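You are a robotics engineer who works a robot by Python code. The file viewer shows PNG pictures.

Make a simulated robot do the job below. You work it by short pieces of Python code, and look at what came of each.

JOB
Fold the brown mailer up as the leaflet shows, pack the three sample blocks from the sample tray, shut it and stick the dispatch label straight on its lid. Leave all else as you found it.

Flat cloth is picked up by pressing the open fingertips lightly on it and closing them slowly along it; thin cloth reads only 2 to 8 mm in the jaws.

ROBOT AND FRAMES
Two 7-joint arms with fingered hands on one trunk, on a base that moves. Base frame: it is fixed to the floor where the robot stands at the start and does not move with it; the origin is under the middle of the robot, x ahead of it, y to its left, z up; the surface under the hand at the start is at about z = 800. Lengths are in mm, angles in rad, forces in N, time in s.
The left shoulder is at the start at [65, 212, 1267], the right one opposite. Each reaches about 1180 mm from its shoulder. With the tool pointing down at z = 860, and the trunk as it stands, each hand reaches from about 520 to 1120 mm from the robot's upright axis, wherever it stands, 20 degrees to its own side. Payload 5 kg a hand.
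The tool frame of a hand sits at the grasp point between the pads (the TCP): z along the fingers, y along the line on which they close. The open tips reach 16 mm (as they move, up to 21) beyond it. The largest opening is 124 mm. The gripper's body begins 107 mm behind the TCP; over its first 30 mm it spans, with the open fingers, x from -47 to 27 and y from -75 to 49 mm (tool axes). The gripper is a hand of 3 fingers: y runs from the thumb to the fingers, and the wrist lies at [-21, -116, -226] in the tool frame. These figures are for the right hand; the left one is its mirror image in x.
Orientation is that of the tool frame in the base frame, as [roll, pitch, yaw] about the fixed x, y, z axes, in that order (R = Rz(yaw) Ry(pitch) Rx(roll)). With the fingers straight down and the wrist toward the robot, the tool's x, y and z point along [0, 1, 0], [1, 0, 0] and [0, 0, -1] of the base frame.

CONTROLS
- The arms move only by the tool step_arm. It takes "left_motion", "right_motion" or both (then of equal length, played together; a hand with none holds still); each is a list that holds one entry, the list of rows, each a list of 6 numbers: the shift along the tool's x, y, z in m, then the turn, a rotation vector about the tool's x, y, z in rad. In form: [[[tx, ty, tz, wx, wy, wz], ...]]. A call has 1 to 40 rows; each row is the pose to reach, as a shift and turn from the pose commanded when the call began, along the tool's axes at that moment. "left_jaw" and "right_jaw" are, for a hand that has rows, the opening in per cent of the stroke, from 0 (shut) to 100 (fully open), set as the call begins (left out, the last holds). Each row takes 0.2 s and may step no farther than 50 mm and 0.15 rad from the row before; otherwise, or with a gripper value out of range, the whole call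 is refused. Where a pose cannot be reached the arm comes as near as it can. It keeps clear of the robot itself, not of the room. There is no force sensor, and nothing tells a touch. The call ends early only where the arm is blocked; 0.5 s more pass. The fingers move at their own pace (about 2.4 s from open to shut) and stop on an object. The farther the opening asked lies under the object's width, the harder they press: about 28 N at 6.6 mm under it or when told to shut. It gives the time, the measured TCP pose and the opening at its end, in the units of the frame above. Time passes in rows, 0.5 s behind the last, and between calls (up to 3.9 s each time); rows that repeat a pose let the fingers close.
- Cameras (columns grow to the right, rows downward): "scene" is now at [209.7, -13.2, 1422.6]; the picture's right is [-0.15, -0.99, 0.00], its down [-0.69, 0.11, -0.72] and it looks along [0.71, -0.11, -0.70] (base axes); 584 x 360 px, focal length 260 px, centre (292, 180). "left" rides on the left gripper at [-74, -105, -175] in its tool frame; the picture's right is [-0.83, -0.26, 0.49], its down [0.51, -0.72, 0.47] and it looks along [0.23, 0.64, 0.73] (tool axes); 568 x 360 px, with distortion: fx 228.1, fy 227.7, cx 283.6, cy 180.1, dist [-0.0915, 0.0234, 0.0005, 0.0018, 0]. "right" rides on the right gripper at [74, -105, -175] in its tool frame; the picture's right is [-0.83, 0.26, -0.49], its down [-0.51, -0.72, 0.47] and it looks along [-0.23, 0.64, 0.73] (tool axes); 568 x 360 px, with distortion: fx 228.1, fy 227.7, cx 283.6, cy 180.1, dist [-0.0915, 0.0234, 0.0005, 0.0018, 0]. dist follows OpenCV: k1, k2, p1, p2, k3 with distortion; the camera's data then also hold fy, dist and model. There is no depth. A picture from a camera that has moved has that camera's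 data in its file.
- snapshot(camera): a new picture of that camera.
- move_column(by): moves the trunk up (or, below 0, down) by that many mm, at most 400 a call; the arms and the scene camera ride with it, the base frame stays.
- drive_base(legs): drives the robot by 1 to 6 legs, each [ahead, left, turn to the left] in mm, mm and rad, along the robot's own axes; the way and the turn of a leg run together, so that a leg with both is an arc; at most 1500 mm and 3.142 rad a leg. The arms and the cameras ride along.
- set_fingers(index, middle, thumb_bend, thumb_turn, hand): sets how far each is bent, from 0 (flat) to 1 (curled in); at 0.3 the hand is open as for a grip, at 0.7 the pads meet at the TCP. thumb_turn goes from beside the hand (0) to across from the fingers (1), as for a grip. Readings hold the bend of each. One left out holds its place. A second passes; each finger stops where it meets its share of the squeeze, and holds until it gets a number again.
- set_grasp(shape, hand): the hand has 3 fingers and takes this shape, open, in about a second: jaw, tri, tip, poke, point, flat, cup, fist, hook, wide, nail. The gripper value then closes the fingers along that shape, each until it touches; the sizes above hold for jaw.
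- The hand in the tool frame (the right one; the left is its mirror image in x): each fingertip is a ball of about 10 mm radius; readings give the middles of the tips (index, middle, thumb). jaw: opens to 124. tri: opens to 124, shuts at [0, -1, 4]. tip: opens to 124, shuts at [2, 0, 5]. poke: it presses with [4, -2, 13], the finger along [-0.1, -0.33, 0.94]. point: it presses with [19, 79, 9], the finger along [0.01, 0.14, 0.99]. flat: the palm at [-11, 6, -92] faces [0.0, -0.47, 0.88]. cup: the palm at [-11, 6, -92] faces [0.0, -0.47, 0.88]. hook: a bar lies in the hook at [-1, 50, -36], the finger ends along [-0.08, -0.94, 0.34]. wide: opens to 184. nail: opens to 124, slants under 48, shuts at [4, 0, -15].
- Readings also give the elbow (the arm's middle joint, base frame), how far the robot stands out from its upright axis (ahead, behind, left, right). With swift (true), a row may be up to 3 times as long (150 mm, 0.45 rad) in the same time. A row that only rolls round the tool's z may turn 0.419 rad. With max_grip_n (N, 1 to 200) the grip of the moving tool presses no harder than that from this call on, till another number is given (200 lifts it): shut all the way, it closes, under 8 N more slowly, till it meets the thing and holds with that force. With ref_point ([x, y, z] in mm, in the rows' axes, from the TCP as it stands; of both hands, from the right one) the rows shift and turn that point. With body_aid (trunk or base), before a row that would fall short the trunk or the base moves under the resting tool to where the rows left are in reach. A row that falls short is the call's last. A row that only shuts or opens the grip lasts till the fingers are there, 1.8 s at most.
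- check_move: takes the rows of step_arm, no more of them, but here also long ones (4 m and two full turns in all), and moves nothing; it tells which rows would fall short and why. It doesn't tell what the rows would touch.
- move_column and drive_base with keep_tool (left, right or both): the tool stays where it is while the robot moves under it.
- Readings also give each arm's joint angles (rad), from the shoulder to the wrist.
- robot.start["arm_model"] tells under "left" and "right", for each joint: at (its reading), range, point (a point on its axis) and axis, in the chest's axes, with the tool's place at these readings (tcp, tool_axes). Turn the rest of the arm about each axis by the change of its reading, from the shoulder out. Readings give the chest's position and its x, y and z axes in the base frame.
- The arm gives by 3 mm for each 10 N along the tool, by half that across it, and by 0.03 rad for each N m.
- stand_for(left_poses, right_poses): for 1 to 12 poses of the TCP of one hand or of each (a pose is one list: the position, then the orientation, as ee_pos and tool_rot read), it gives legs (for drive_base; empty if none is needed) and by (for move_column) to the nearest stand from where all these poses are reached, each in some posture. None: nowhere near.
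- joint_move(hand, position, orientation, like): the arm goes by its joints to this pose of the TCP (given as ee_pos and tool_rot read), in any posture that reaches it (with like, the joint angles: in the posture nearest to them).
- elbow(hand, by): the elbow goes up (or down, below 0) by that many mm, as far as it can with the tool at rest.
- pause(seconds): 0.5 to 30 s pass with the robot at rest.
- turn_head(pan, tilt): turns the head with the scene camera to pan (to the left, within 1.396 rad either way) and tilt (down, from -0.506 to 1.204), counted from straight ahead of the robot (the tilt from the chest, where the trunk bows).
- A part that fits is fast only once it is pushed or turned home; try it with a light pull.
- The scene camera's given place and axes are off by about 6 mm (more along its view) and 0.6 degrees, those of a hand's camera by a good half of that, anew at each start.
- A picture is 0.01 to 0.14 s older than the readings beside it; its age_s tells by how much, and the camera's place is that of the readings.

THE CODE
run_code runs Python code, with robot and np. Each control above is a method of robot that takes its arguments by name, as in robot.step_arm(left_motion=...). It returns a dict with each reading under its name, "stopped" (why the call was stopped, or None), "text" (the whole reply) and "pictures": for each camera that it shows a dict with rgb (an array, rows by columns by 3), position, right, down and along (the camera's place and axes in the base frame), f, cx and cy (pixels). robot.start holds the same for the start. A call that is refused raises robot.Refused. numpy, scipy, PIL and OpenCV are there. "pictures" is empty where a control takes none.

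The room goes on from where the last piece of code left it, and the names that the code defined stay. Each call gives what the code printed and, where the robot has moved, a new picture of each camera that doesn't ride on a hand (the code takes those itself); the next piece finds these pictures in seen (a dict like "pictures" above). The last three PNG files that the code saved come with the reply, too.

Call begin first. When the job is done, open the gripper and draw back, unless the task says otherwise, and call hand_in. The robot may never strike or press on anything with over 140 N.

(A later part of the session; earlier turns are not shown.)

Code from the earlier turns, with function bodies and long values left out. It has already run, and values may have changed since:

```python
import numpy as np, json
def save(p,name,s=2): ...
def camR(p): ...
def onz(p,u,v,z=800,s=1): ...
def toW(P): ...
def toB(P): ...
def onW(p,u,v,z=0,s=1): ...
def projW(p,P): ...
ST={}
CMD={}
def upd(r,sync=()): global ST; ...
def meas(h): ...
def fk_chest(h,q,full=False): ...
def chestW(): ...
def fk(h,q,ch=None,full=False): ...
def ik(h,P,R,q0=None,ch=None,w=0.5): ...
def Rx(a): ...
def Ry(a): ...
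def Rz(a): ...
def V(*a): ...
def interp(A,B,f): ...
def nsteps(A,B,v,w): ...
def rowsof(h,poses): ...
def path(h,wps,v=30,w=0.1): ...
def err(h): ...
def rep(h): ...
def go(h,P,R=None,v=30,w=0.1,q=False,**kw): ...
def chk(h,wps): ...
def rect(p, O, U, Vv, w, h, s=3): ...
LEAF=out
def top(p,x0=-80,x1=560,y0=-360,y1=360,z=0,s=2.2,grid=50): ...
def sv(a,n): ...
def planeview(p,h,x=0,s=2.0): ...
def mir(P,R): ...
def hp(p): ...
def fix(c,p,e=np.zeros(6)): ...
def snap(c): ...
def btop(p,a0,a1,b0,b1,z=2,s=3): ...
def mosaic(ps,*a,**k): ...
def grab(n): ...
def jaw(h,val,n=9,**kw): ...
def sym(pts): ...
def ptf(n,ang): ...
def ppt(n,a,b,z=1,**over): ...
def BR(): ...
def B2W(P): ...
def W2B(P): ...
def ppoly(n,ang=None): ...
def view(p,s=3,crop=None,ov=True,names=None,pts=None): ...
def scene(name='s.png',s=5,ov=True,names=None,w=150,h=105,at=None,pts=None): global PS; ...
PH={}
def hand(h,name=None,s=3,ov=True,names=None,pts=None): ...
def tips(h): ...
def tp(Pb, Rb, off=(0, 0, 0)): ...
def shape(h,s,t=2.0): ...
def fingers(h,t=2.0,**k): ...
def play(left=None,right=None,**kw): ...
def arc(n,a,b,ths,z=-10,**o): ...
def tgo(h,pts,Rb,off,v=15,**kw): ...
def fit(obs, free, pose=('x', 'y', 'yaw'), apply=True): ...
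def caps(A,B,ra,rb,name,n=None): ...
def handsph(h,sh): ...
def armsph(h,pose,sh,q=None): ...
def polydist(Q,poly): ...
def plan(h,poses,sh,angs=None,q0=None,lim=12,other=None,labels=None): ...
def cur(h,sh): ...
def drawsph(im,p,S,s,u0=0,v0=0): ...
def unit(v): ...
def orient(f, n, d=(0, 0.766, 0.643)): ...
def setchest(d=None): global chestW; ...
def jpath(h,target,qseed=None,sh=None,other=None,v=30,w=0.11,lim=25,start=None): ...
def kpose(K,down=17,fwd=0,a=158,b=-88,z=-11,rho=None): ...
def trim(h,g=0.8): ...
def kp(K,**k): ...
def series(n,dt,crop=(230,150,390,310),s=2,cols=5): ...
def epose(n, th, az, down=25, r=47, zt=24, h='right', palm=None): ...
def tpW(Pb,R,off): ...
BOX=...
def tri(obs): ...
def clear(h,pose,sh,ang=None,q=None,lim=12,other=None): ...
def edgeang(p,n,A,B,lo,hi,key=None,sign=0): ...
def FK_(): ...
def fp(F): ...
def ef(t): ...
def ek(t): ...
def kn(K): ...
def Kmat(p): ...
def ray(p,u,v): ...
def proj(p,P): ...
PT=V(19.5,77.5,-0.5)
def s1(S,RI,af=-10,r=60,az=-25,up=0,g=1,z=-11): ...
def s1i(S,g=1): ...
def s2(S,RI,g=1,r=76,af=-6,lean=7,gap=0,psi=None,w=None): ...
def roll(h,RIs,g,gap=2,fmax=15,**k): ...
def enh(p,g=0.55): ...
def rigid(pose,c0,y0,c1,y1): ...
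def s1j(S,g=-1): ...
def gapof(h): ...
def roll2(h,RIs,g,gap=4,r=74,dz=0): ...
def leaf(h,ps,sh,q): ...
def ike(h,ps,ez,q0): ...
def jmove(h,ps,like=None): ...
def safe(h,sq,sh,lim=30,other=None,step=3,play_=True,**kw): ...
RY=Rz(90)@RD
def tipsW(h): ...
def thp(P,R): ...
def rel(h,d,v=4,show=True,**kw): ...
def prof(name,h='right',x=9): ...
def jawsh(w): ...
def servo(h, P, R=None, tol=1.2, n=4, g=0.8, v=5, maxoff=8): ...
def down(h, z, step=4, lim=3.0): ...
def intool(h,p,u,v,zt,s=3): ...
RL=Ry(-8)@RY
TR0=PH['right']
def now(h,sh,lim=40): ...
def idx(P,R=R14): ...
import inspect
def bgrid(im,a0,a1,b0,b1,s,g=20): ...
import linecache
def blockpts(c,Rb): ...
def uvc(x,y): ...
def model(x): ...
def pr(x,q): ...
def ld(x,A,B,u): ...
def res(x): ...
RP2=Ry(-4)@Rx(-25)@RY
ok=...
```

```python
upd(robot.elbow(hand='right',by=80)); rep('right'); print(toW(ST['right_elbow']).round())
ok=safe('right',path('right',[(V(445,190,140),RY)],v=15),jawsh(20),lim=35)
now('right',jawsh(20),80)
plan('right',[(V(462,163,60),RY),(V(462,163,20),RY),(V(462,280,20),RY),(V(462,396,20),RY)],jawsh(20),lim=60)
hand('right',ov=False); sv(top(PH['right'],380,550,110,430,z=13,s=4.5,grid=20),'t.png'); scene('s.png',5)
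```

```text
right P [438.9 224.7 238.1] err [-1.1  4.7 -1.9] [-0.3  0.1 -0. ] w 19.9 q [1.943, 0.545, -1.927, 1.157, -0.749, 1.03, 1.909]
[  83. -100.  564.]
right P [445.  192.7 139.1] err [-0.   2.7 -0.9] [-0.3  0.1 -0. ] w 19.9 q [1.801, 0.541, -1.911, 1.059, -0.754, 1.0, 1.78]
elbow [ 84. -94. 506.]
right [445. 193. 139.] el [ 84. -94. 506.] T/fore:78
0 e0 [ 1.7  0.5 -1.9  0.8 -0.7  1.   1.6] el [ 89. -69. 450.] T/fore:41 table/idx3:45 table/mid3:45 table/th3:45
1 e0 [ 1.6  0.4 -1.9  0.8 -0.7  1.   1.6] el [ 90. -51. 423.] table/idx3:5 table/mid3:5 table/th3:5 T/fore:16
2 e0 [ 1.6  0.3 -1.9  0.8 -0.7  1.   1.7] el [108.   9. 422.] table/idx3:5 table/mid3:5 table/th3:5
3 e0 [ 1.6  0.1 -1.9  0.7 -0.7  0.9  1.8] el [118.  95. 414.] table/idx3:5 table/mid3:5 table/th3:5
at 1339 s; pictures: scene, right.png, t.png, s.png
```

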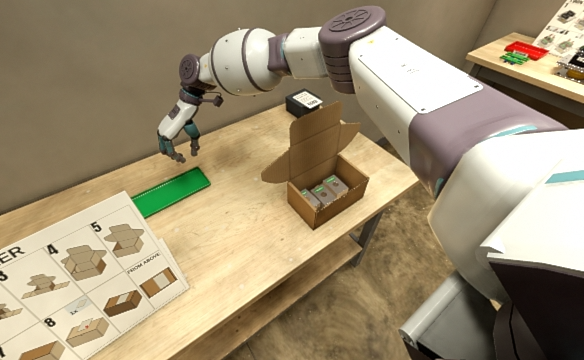

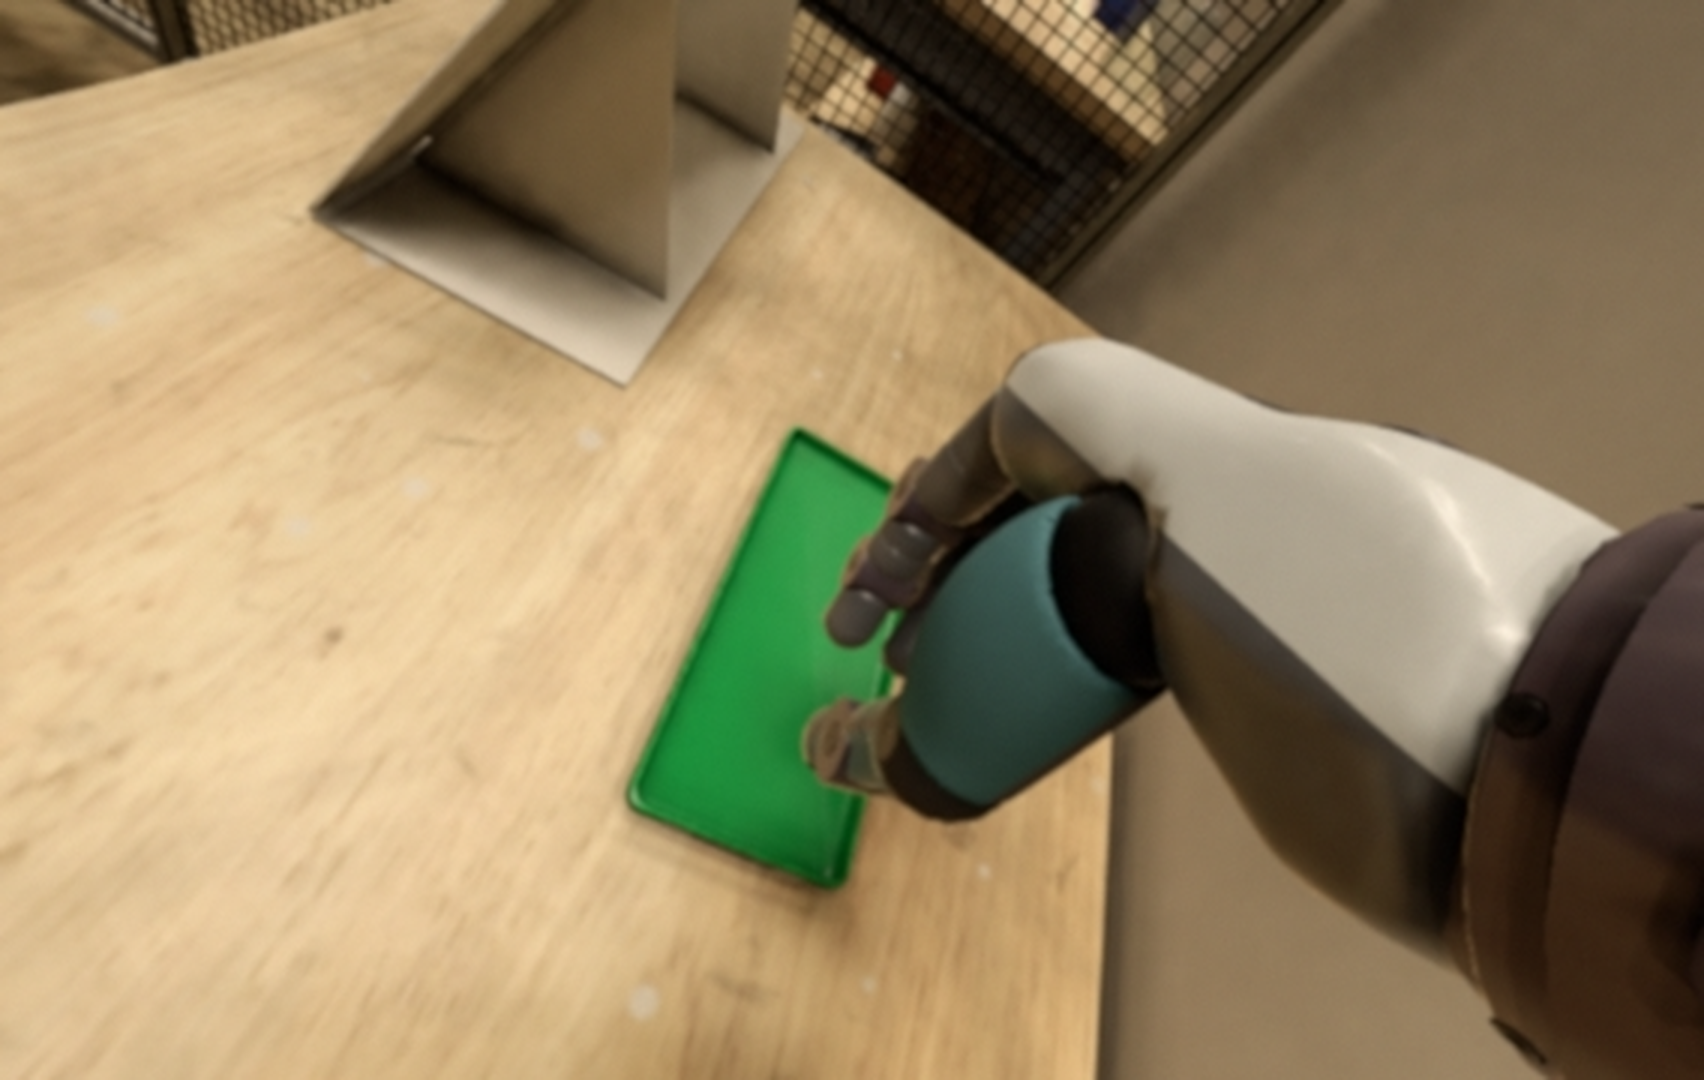

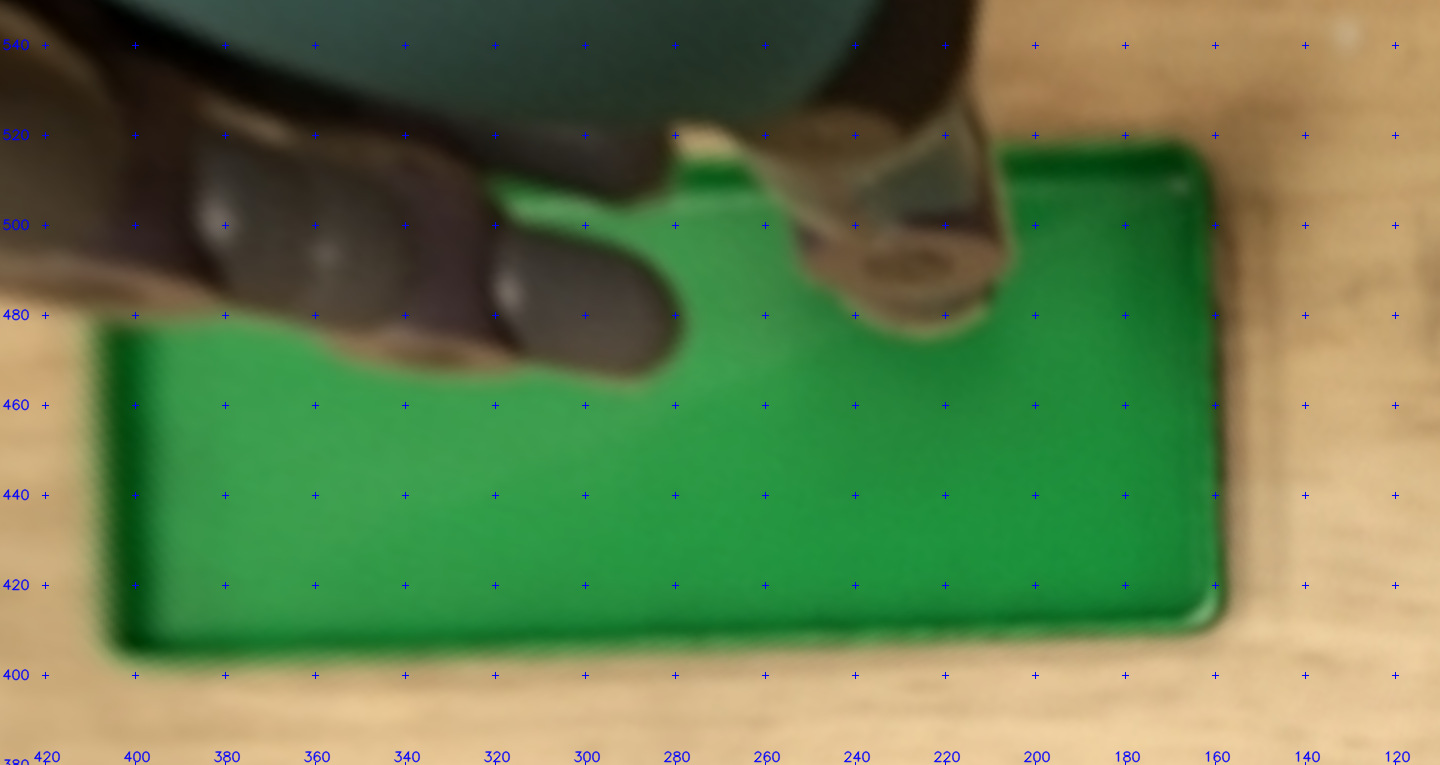

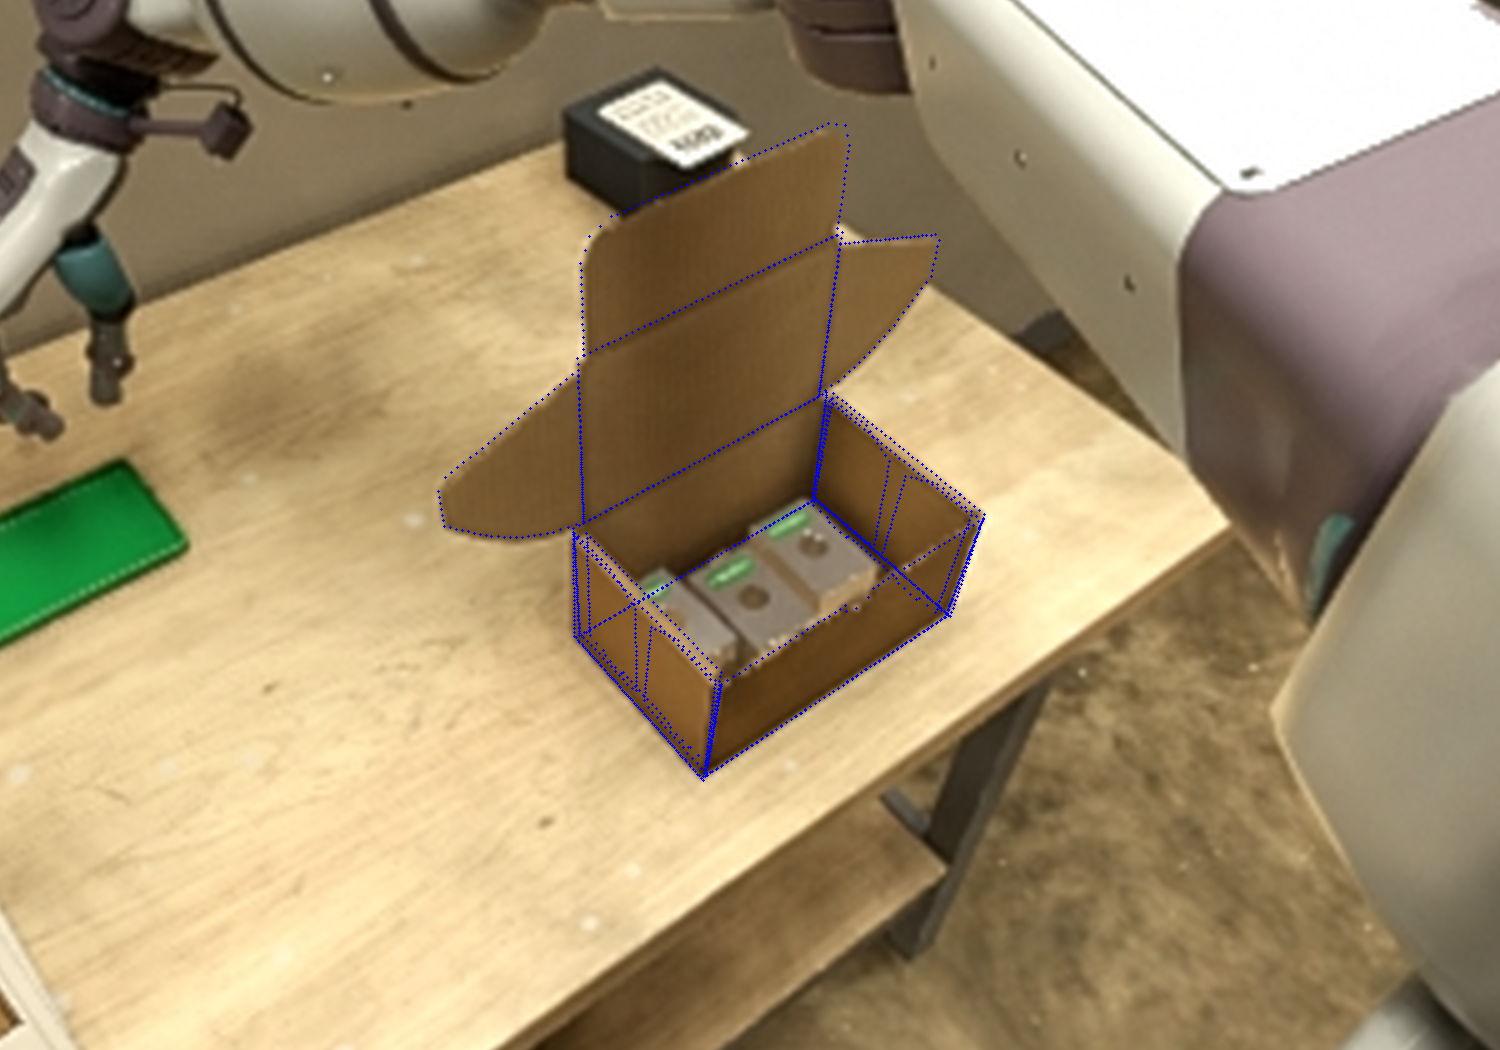

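```python
Rt=Rz(1.7)@RY
go('right',V(461,162,85),Rt,v=12); upd(robot.elbow(hand='right',by=50)); rep('right'); now('right',jawsh(20),80)
go('right',V(461,161,55),Rt,v=10); c=now('right',jawsh(20),80)
servo('right',V(461,162,34),Rt); c=now('right',jawsh(20),80)
if all(int(x.split(':')[-1])>22 for x in c.split()):
    down('right',18.5,step=3,lim=3); print(tipsW('right'),err('right'))
    print(jaw('right',0,n=5,max_grip_n=10),tipsW('right').tolist()); now('right',jawsh(5),80)
    rel('right',(0,20,0),4)
hand('right',ov=False)
```

```text
right P [460.9 164.5  82.7] err [-0.1  2.5 -2.3] [-0.4 -0.2 -0.1] w 19.9 q [1.705, 0.497, -1.876, 0.888, -0.737, 1.054, 1.632]
right P [459.8 163.2  85.4] err [-1.2  1.2  0.4] [-0.4 -0.1 -0.1] w 19.9 q [1.854, 0.417, -2.29, 0.881, -0.304, 0.974, 1.461]
right [460. 163.  85.] el [107. -50. 519.] T/fore:77
right P [460.3 163.8  53.8] err [-0.7  2.8 -1.2] [-0.4 -0.1 -0.1] w 19.9 q [1.766, 0.419, -2.178, 0.822, -0.408, 0.991, 1.473]
right [460. 164.  54.] el [101. -48. 482.] T/fore:58
right servo e [-0.2  0.   0.6] off [ 1.3 -2.4  2.4]
right [461. 162.  35.] el [102. -38. 467.] T/fore:52
contact at [460.8 161.   19.2] lag 3.6
[[452.2 180.   14.2]
 [475.4 181.2  14.6]
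 [461.  140.   15.7]] (array([-1.5,  1.4,  1.8]), array([-0.1, -0. , -0.3]))
0.0 [[452.7, 167.4, 15.3], [477.2, 169.7, 14.8], [460.6, 149.4, 15.7]]
right [461. 161.  19.] el [100. -33. 455.] T/fore:41
right [[453.5, 187.1, 14.8], [478.0, 189.3, 15.3], [461.4, 168.9, 16.2]] err [-0.8  0.8  2. ]
at 1353 s; pictures: scene, right.png
```

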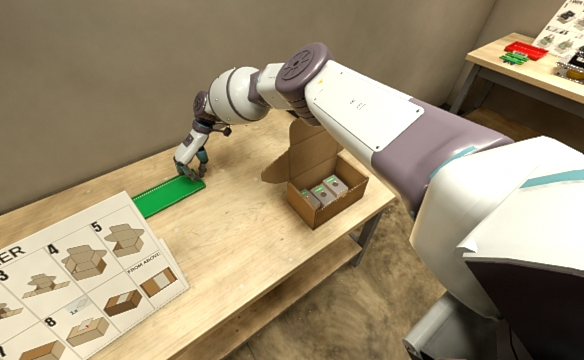

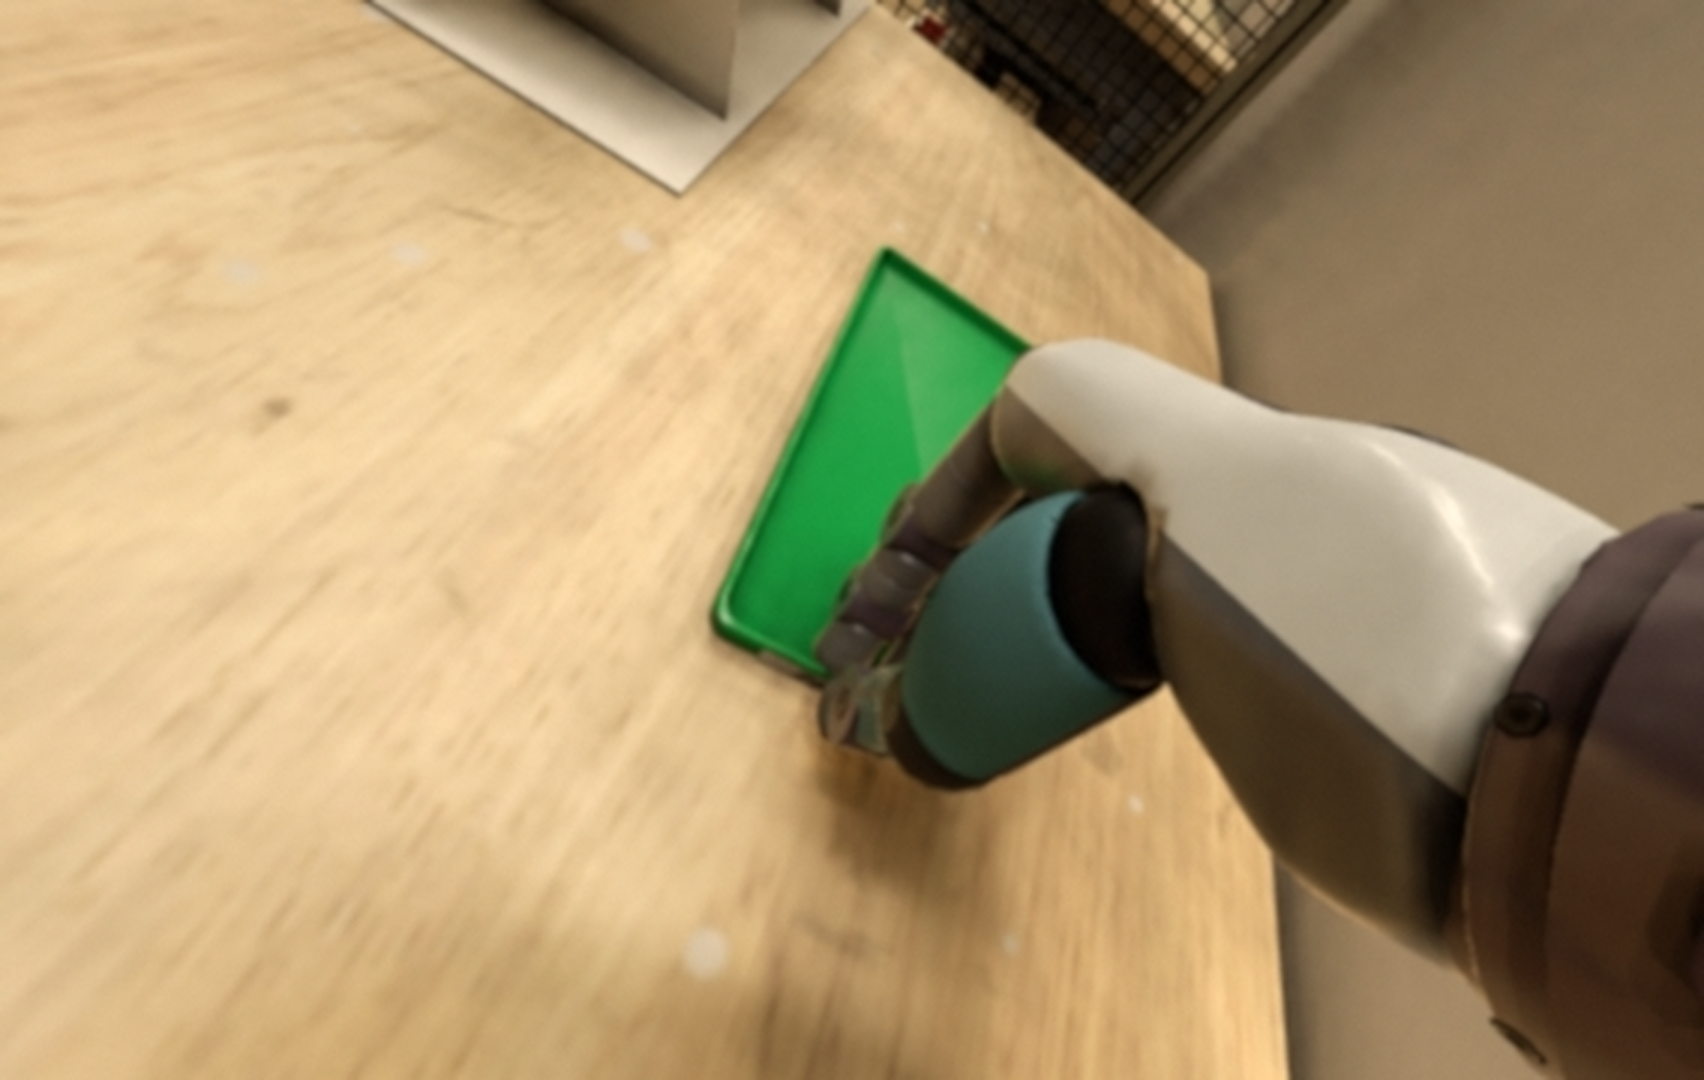

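```python
rel('right',(0,0,2),2,show=False)
for i in range(5):
    rel('right',(0.6,39,0),6,show=False); c=now('right',jawsh(5),55)
    if any(int(x.split(':')[-1])<30 for x in c.split()): break
hand('right',ov=False); sv(top(PH['right'],380,550,350,670,z=13,s=4.5,grid=20),'t.png'); print(meas('right')[0])
```

```text
right [462. 220.  21.] el [113.  -4. 455.] 
right [462. 261.  20.] el [119.  19. 451.] 
right [465. 300.  19.] el [119.  43. 447.] 
right [465. 337.  20.] el [119.  71. 440.] 
right [465. 377.  19.] el [124. 103. 432.] 
[465.  376.5  18.9]
at 1363 s; pictures: scene, right.png, t.png
```

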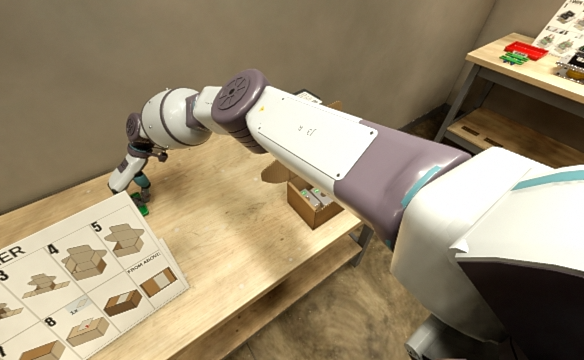

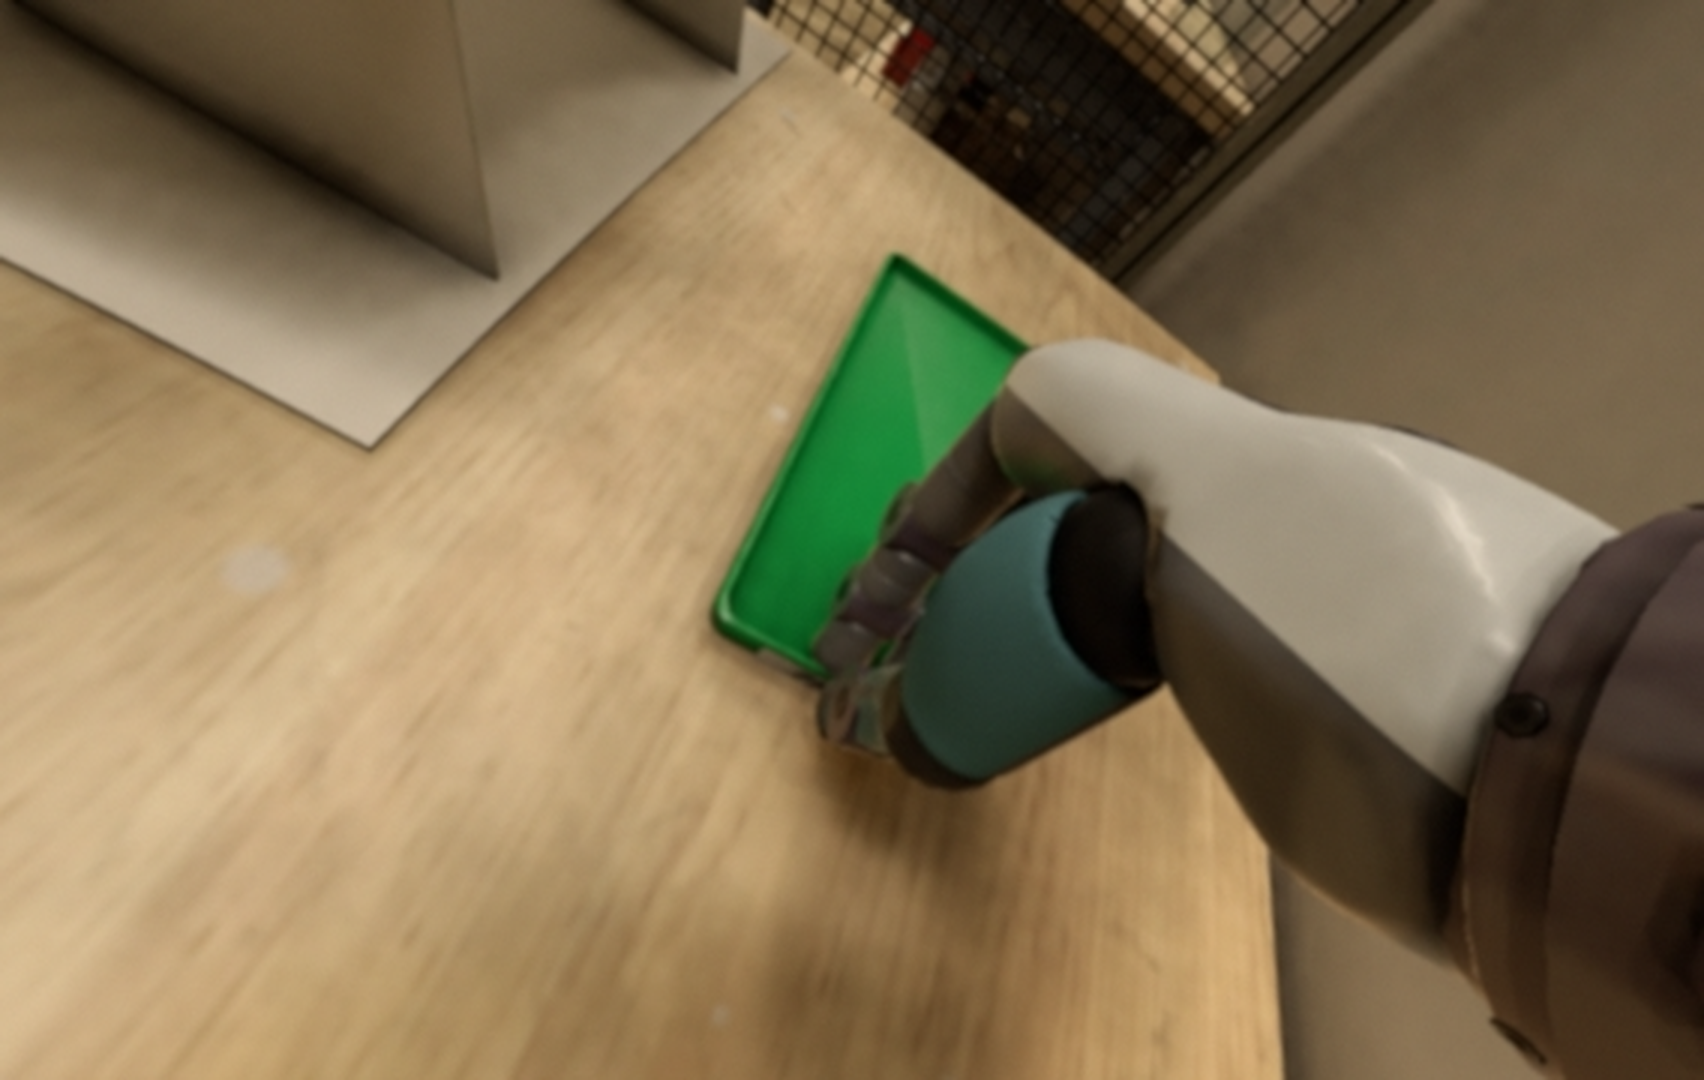

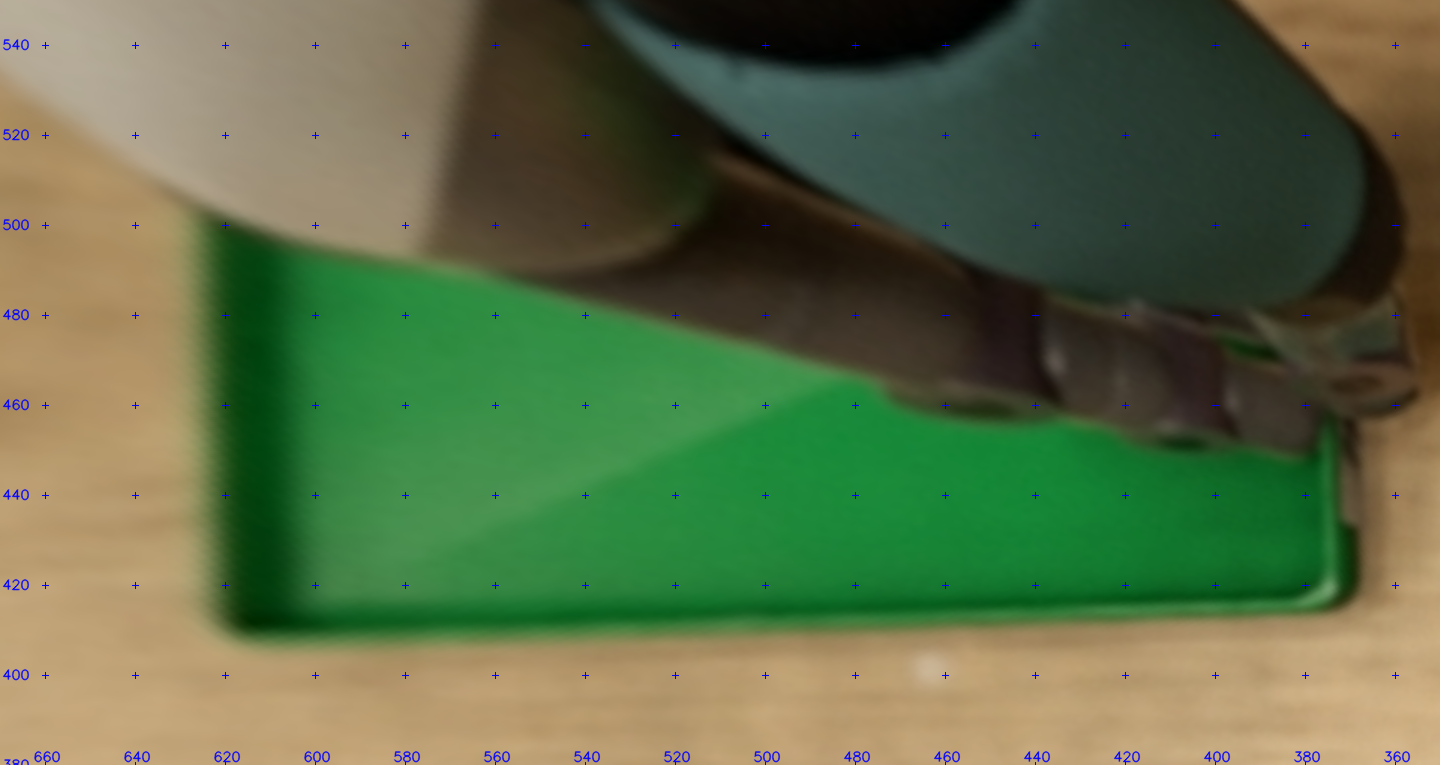

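```python
go('right',CMD['right'][0]+V(-0.5,20.5,0),Rz(-0.3)@RY,v=4,w=0.01); now('right',jawsh(5),60)
jaw('right',16,n=4,max_grip_n=200); rel('right',(0,0,25),6,show=False); go('right',V(450,350,130),RY,v=15); now('right',jawsh(20),60)
p=snap('right'); sv(np.vstack([top(TR0,390,540,350,670,z=13,s=3.5,grid=20),top(p,390,540,350,670,z=13,s=3.5,grid=20)]),'t.png')
```

```text
right P [465.6 399.   20.6] err [0.8 4.  1.2] [-0.2  0.1 -0.3] w 0.0 q [1.663, 0.08, -2.115, 0.627, -0.478, 0.888, 1.688]
right [466. 399.  21.] el [123. 115. 435.] 
right P [448.8 354.3 127.7] err [-1.2  4.3 -2.3] [-0.8 -0.1 -0.1] w 18.3 q [1.874, 0.262, -2.145, 0.976, -0.513, 0.845, 1.812]
right [449. 354. 128.] el [126.  26. 532.]
at 1370 s; pictures: scene, t.png
```

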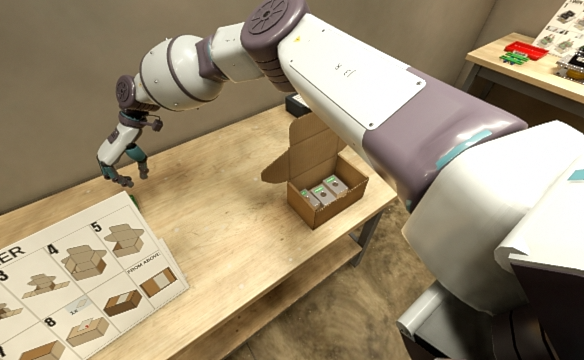

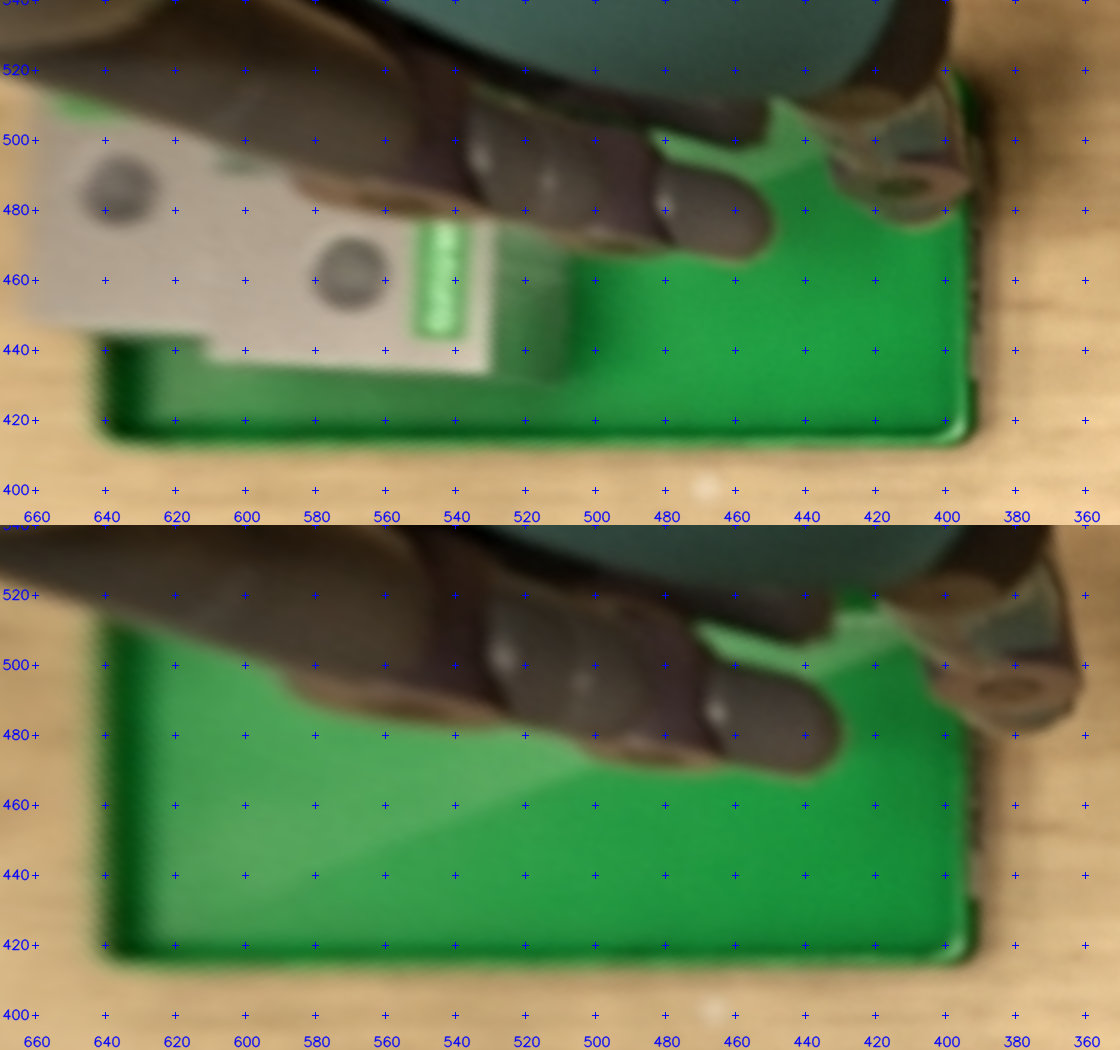

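```python
ok=safe('right',path('right',[(V(430,250,260),RY),(V(300,200,290),RY),(V(130,170,300),RY)],v=25),jawsh(20),lim=30,other=cur('left','shut'))
upd(robot.turn_head(pan=0.25,tilt=0.80)); upd(robot.pause(seconds=1))
p=snap('scene'); sv(view(p,3,None,False),'s.png')
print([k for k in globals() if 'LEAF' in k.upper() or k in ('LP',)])
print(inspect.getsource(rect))
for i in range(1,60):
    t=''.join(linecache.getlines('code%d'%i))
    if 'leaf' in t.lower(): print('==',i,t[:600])
```

```text
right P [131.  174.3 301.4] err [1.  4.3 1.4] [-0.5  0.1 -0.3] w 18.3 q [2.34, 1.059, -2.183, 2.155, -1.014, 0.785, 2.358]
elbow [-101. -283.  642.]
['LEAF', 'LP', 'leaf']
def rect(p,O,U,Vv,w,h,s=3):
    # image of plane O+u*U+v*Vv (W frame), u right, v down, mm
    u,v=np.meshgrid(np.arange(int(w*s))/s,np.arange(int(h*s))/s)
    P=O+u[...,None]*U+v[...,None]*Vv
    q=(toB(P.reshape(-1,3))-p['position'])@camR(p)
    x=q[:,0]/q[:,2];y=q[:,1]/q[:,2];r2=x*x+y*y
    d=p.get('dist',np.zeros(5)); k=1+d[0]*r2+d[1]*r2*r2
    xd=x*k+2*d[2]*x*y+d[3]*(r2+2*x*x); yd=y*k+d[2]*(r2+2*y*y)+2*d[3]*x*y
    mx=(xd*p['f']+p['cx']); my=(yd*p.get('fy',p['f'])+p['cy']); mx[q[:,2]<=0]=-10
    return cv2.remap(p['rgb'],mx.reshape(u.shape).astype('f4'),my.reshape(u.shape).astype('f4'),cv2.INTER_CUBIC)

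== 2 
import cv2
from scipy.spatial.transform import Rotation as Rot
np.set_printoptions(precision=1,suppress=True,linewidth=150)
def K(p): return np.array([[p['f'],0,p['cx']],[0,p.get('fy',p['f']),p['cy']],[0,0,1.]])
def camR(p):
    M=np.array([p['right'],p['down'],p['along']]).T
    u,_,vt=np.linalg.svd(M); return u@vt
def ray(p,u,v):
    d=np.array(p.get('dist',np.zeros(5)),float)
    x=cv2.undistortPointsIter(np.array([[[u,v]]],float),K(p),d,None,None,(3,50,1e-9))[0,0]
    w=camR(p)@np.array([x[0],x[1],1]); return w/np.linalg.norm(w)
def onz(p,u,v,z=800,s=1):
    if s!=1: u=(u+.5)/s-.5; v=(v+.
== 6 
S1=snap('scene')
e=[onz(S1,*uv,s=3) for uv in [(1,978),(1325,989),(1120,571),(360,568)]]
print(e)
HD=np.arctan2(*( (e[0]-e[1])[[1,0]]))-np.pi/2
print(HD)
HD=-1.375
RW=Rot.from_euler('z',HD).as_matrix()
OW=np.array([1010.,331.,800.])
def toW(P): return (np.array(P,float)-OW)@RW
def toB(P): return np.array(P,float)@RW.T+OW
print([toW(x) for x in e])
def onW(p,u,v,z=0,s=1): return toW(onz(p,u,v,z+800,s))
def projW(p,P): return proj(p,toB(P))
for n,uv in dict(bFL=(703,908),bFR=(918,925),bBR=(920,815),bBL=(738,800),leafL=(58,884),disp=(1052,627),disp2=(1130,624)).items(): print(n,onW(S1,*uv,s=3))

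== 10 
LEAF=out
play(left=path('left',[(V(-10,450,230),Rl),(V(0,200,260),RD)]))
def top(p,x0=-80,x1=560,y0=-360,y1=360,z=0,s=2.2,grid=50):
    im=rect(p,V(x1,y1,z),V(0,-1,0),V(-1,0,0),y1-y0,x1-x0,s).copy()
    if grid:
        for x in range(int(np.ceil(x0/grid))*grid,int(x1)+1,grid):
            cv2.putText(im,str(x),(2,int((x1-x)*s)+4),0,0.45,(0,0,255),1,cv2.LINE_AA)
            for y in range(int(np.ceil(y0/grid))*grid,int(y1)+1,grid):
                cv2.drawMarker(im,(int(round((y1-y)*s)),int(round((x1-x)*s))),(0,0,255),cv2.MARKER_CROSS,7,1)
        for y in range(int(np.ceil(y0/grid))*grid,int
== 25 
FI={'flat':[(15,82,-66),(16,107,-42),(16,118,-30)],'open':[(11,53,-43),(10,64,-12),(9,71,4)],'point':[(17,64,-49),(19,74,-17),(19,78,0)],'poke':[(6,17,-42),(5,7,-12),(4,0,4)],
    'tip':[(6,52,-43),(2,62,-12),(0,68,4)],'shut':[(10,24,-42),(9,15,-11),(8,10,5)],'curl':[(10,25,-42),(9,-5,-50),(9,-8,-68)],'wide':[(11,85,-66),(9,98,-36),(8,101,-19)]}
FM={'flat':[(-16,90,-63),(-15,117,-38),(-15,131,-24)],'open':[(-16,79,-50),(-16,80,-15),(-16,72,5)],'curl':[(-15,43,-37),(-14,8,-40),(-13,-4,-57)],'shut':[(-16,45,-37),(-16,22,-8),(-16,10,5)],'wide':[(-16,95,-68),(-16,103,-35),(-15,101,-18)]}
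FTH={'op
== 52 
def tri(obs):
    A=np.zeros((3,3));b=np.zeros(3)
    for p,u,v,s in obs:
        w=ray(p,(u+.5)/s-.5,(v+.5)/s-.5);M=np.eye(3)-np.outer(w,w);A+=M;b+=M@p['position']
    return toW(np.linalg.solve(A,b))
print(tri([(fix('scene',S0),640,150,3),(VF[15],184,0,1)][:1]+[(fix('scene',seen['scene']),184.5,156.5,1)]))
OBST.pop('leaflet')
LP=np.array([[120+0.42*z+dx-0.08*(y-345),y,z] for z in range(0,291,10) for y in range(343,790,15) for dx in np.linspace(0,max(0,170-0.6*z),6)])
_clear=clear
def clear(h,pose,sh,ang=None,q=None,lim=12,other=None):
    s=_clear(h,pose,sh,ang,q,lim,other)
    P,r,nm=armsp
at 1377 s; pictures: scene, s.png
```

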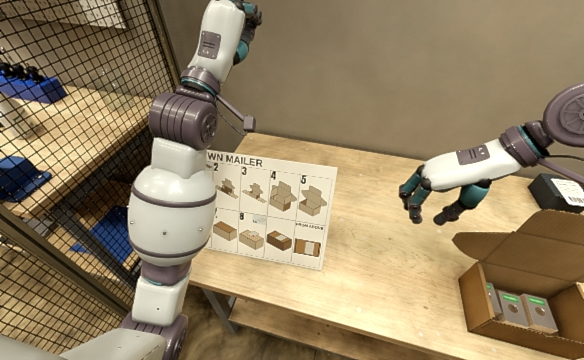

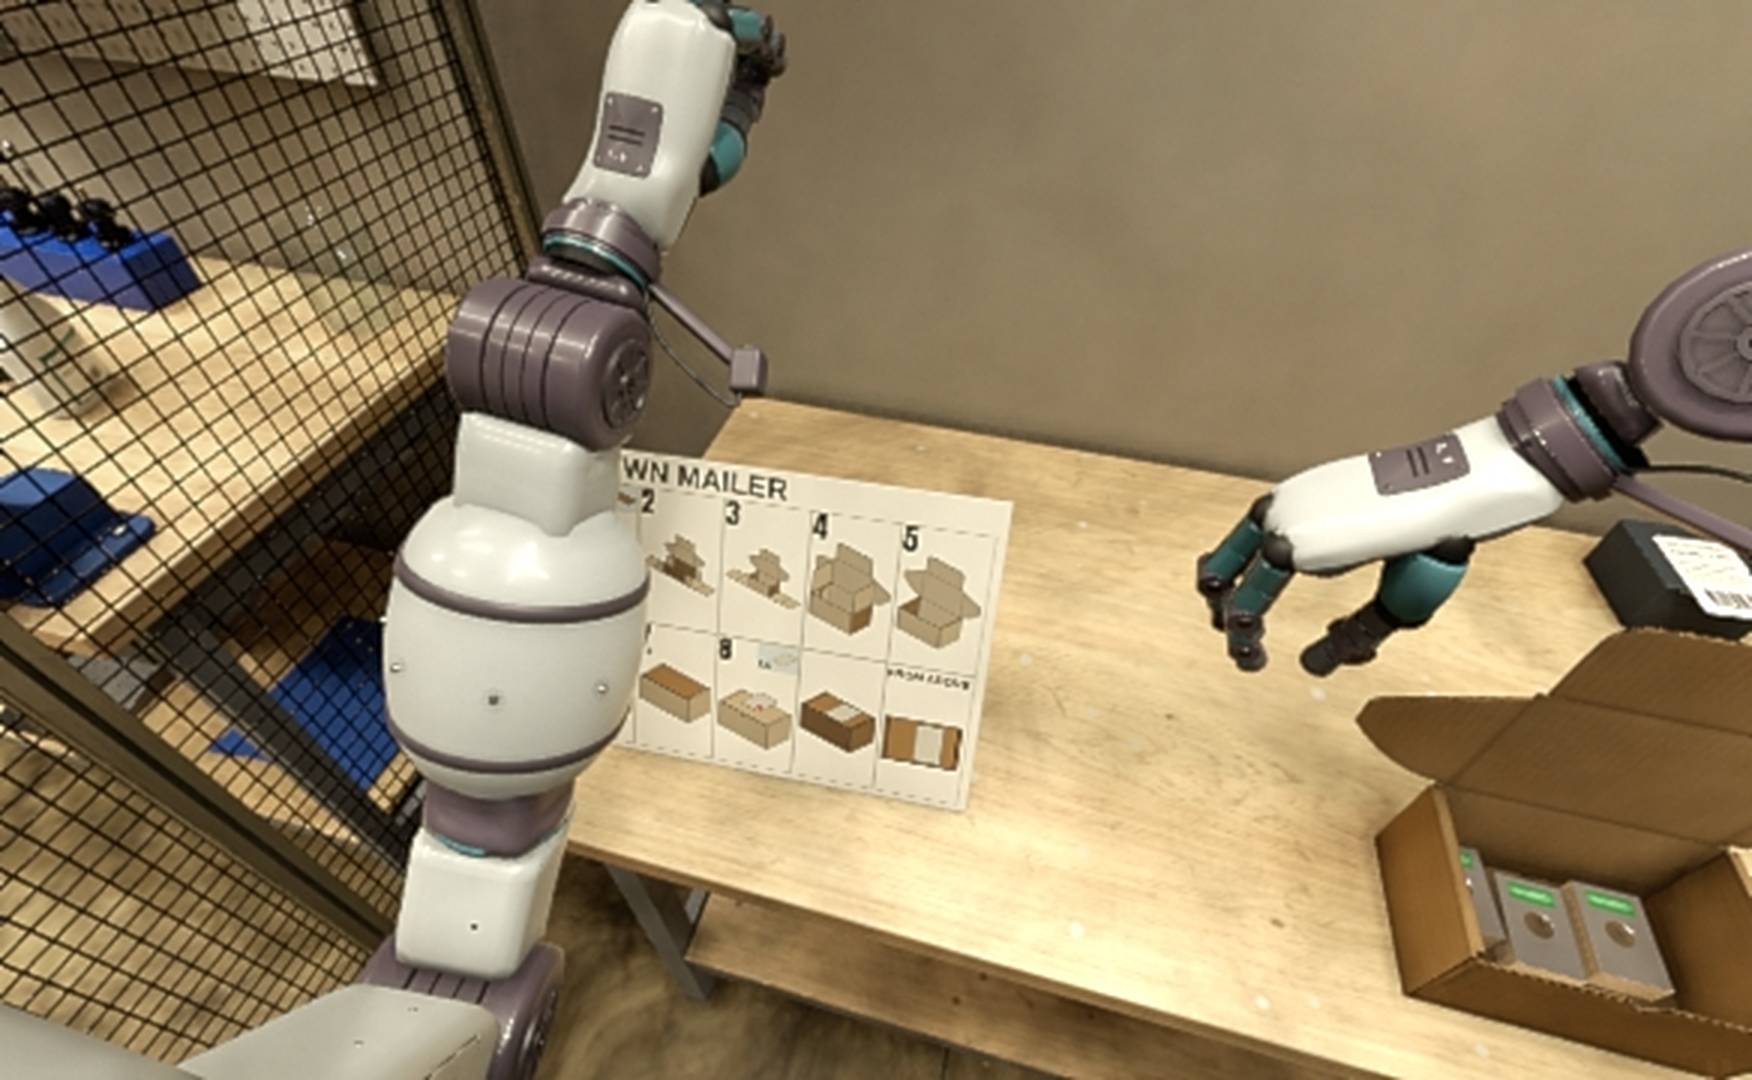

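```python
A=V(91,773,0);B=V(113,360,0);C=V(280,359,289)
U=unit(B-A); Wv=unit((C-B)-U*np.dot(C-B,U))
for i in (0,1,2):
    im=rect(LEAF[i],A+Wv*185-U*10,U,-Wv,435,190,4); sv(im,'l%d.png'%i)
```

```text
at 1377 s; pictures: l0.png, l1.png, l2.png
```

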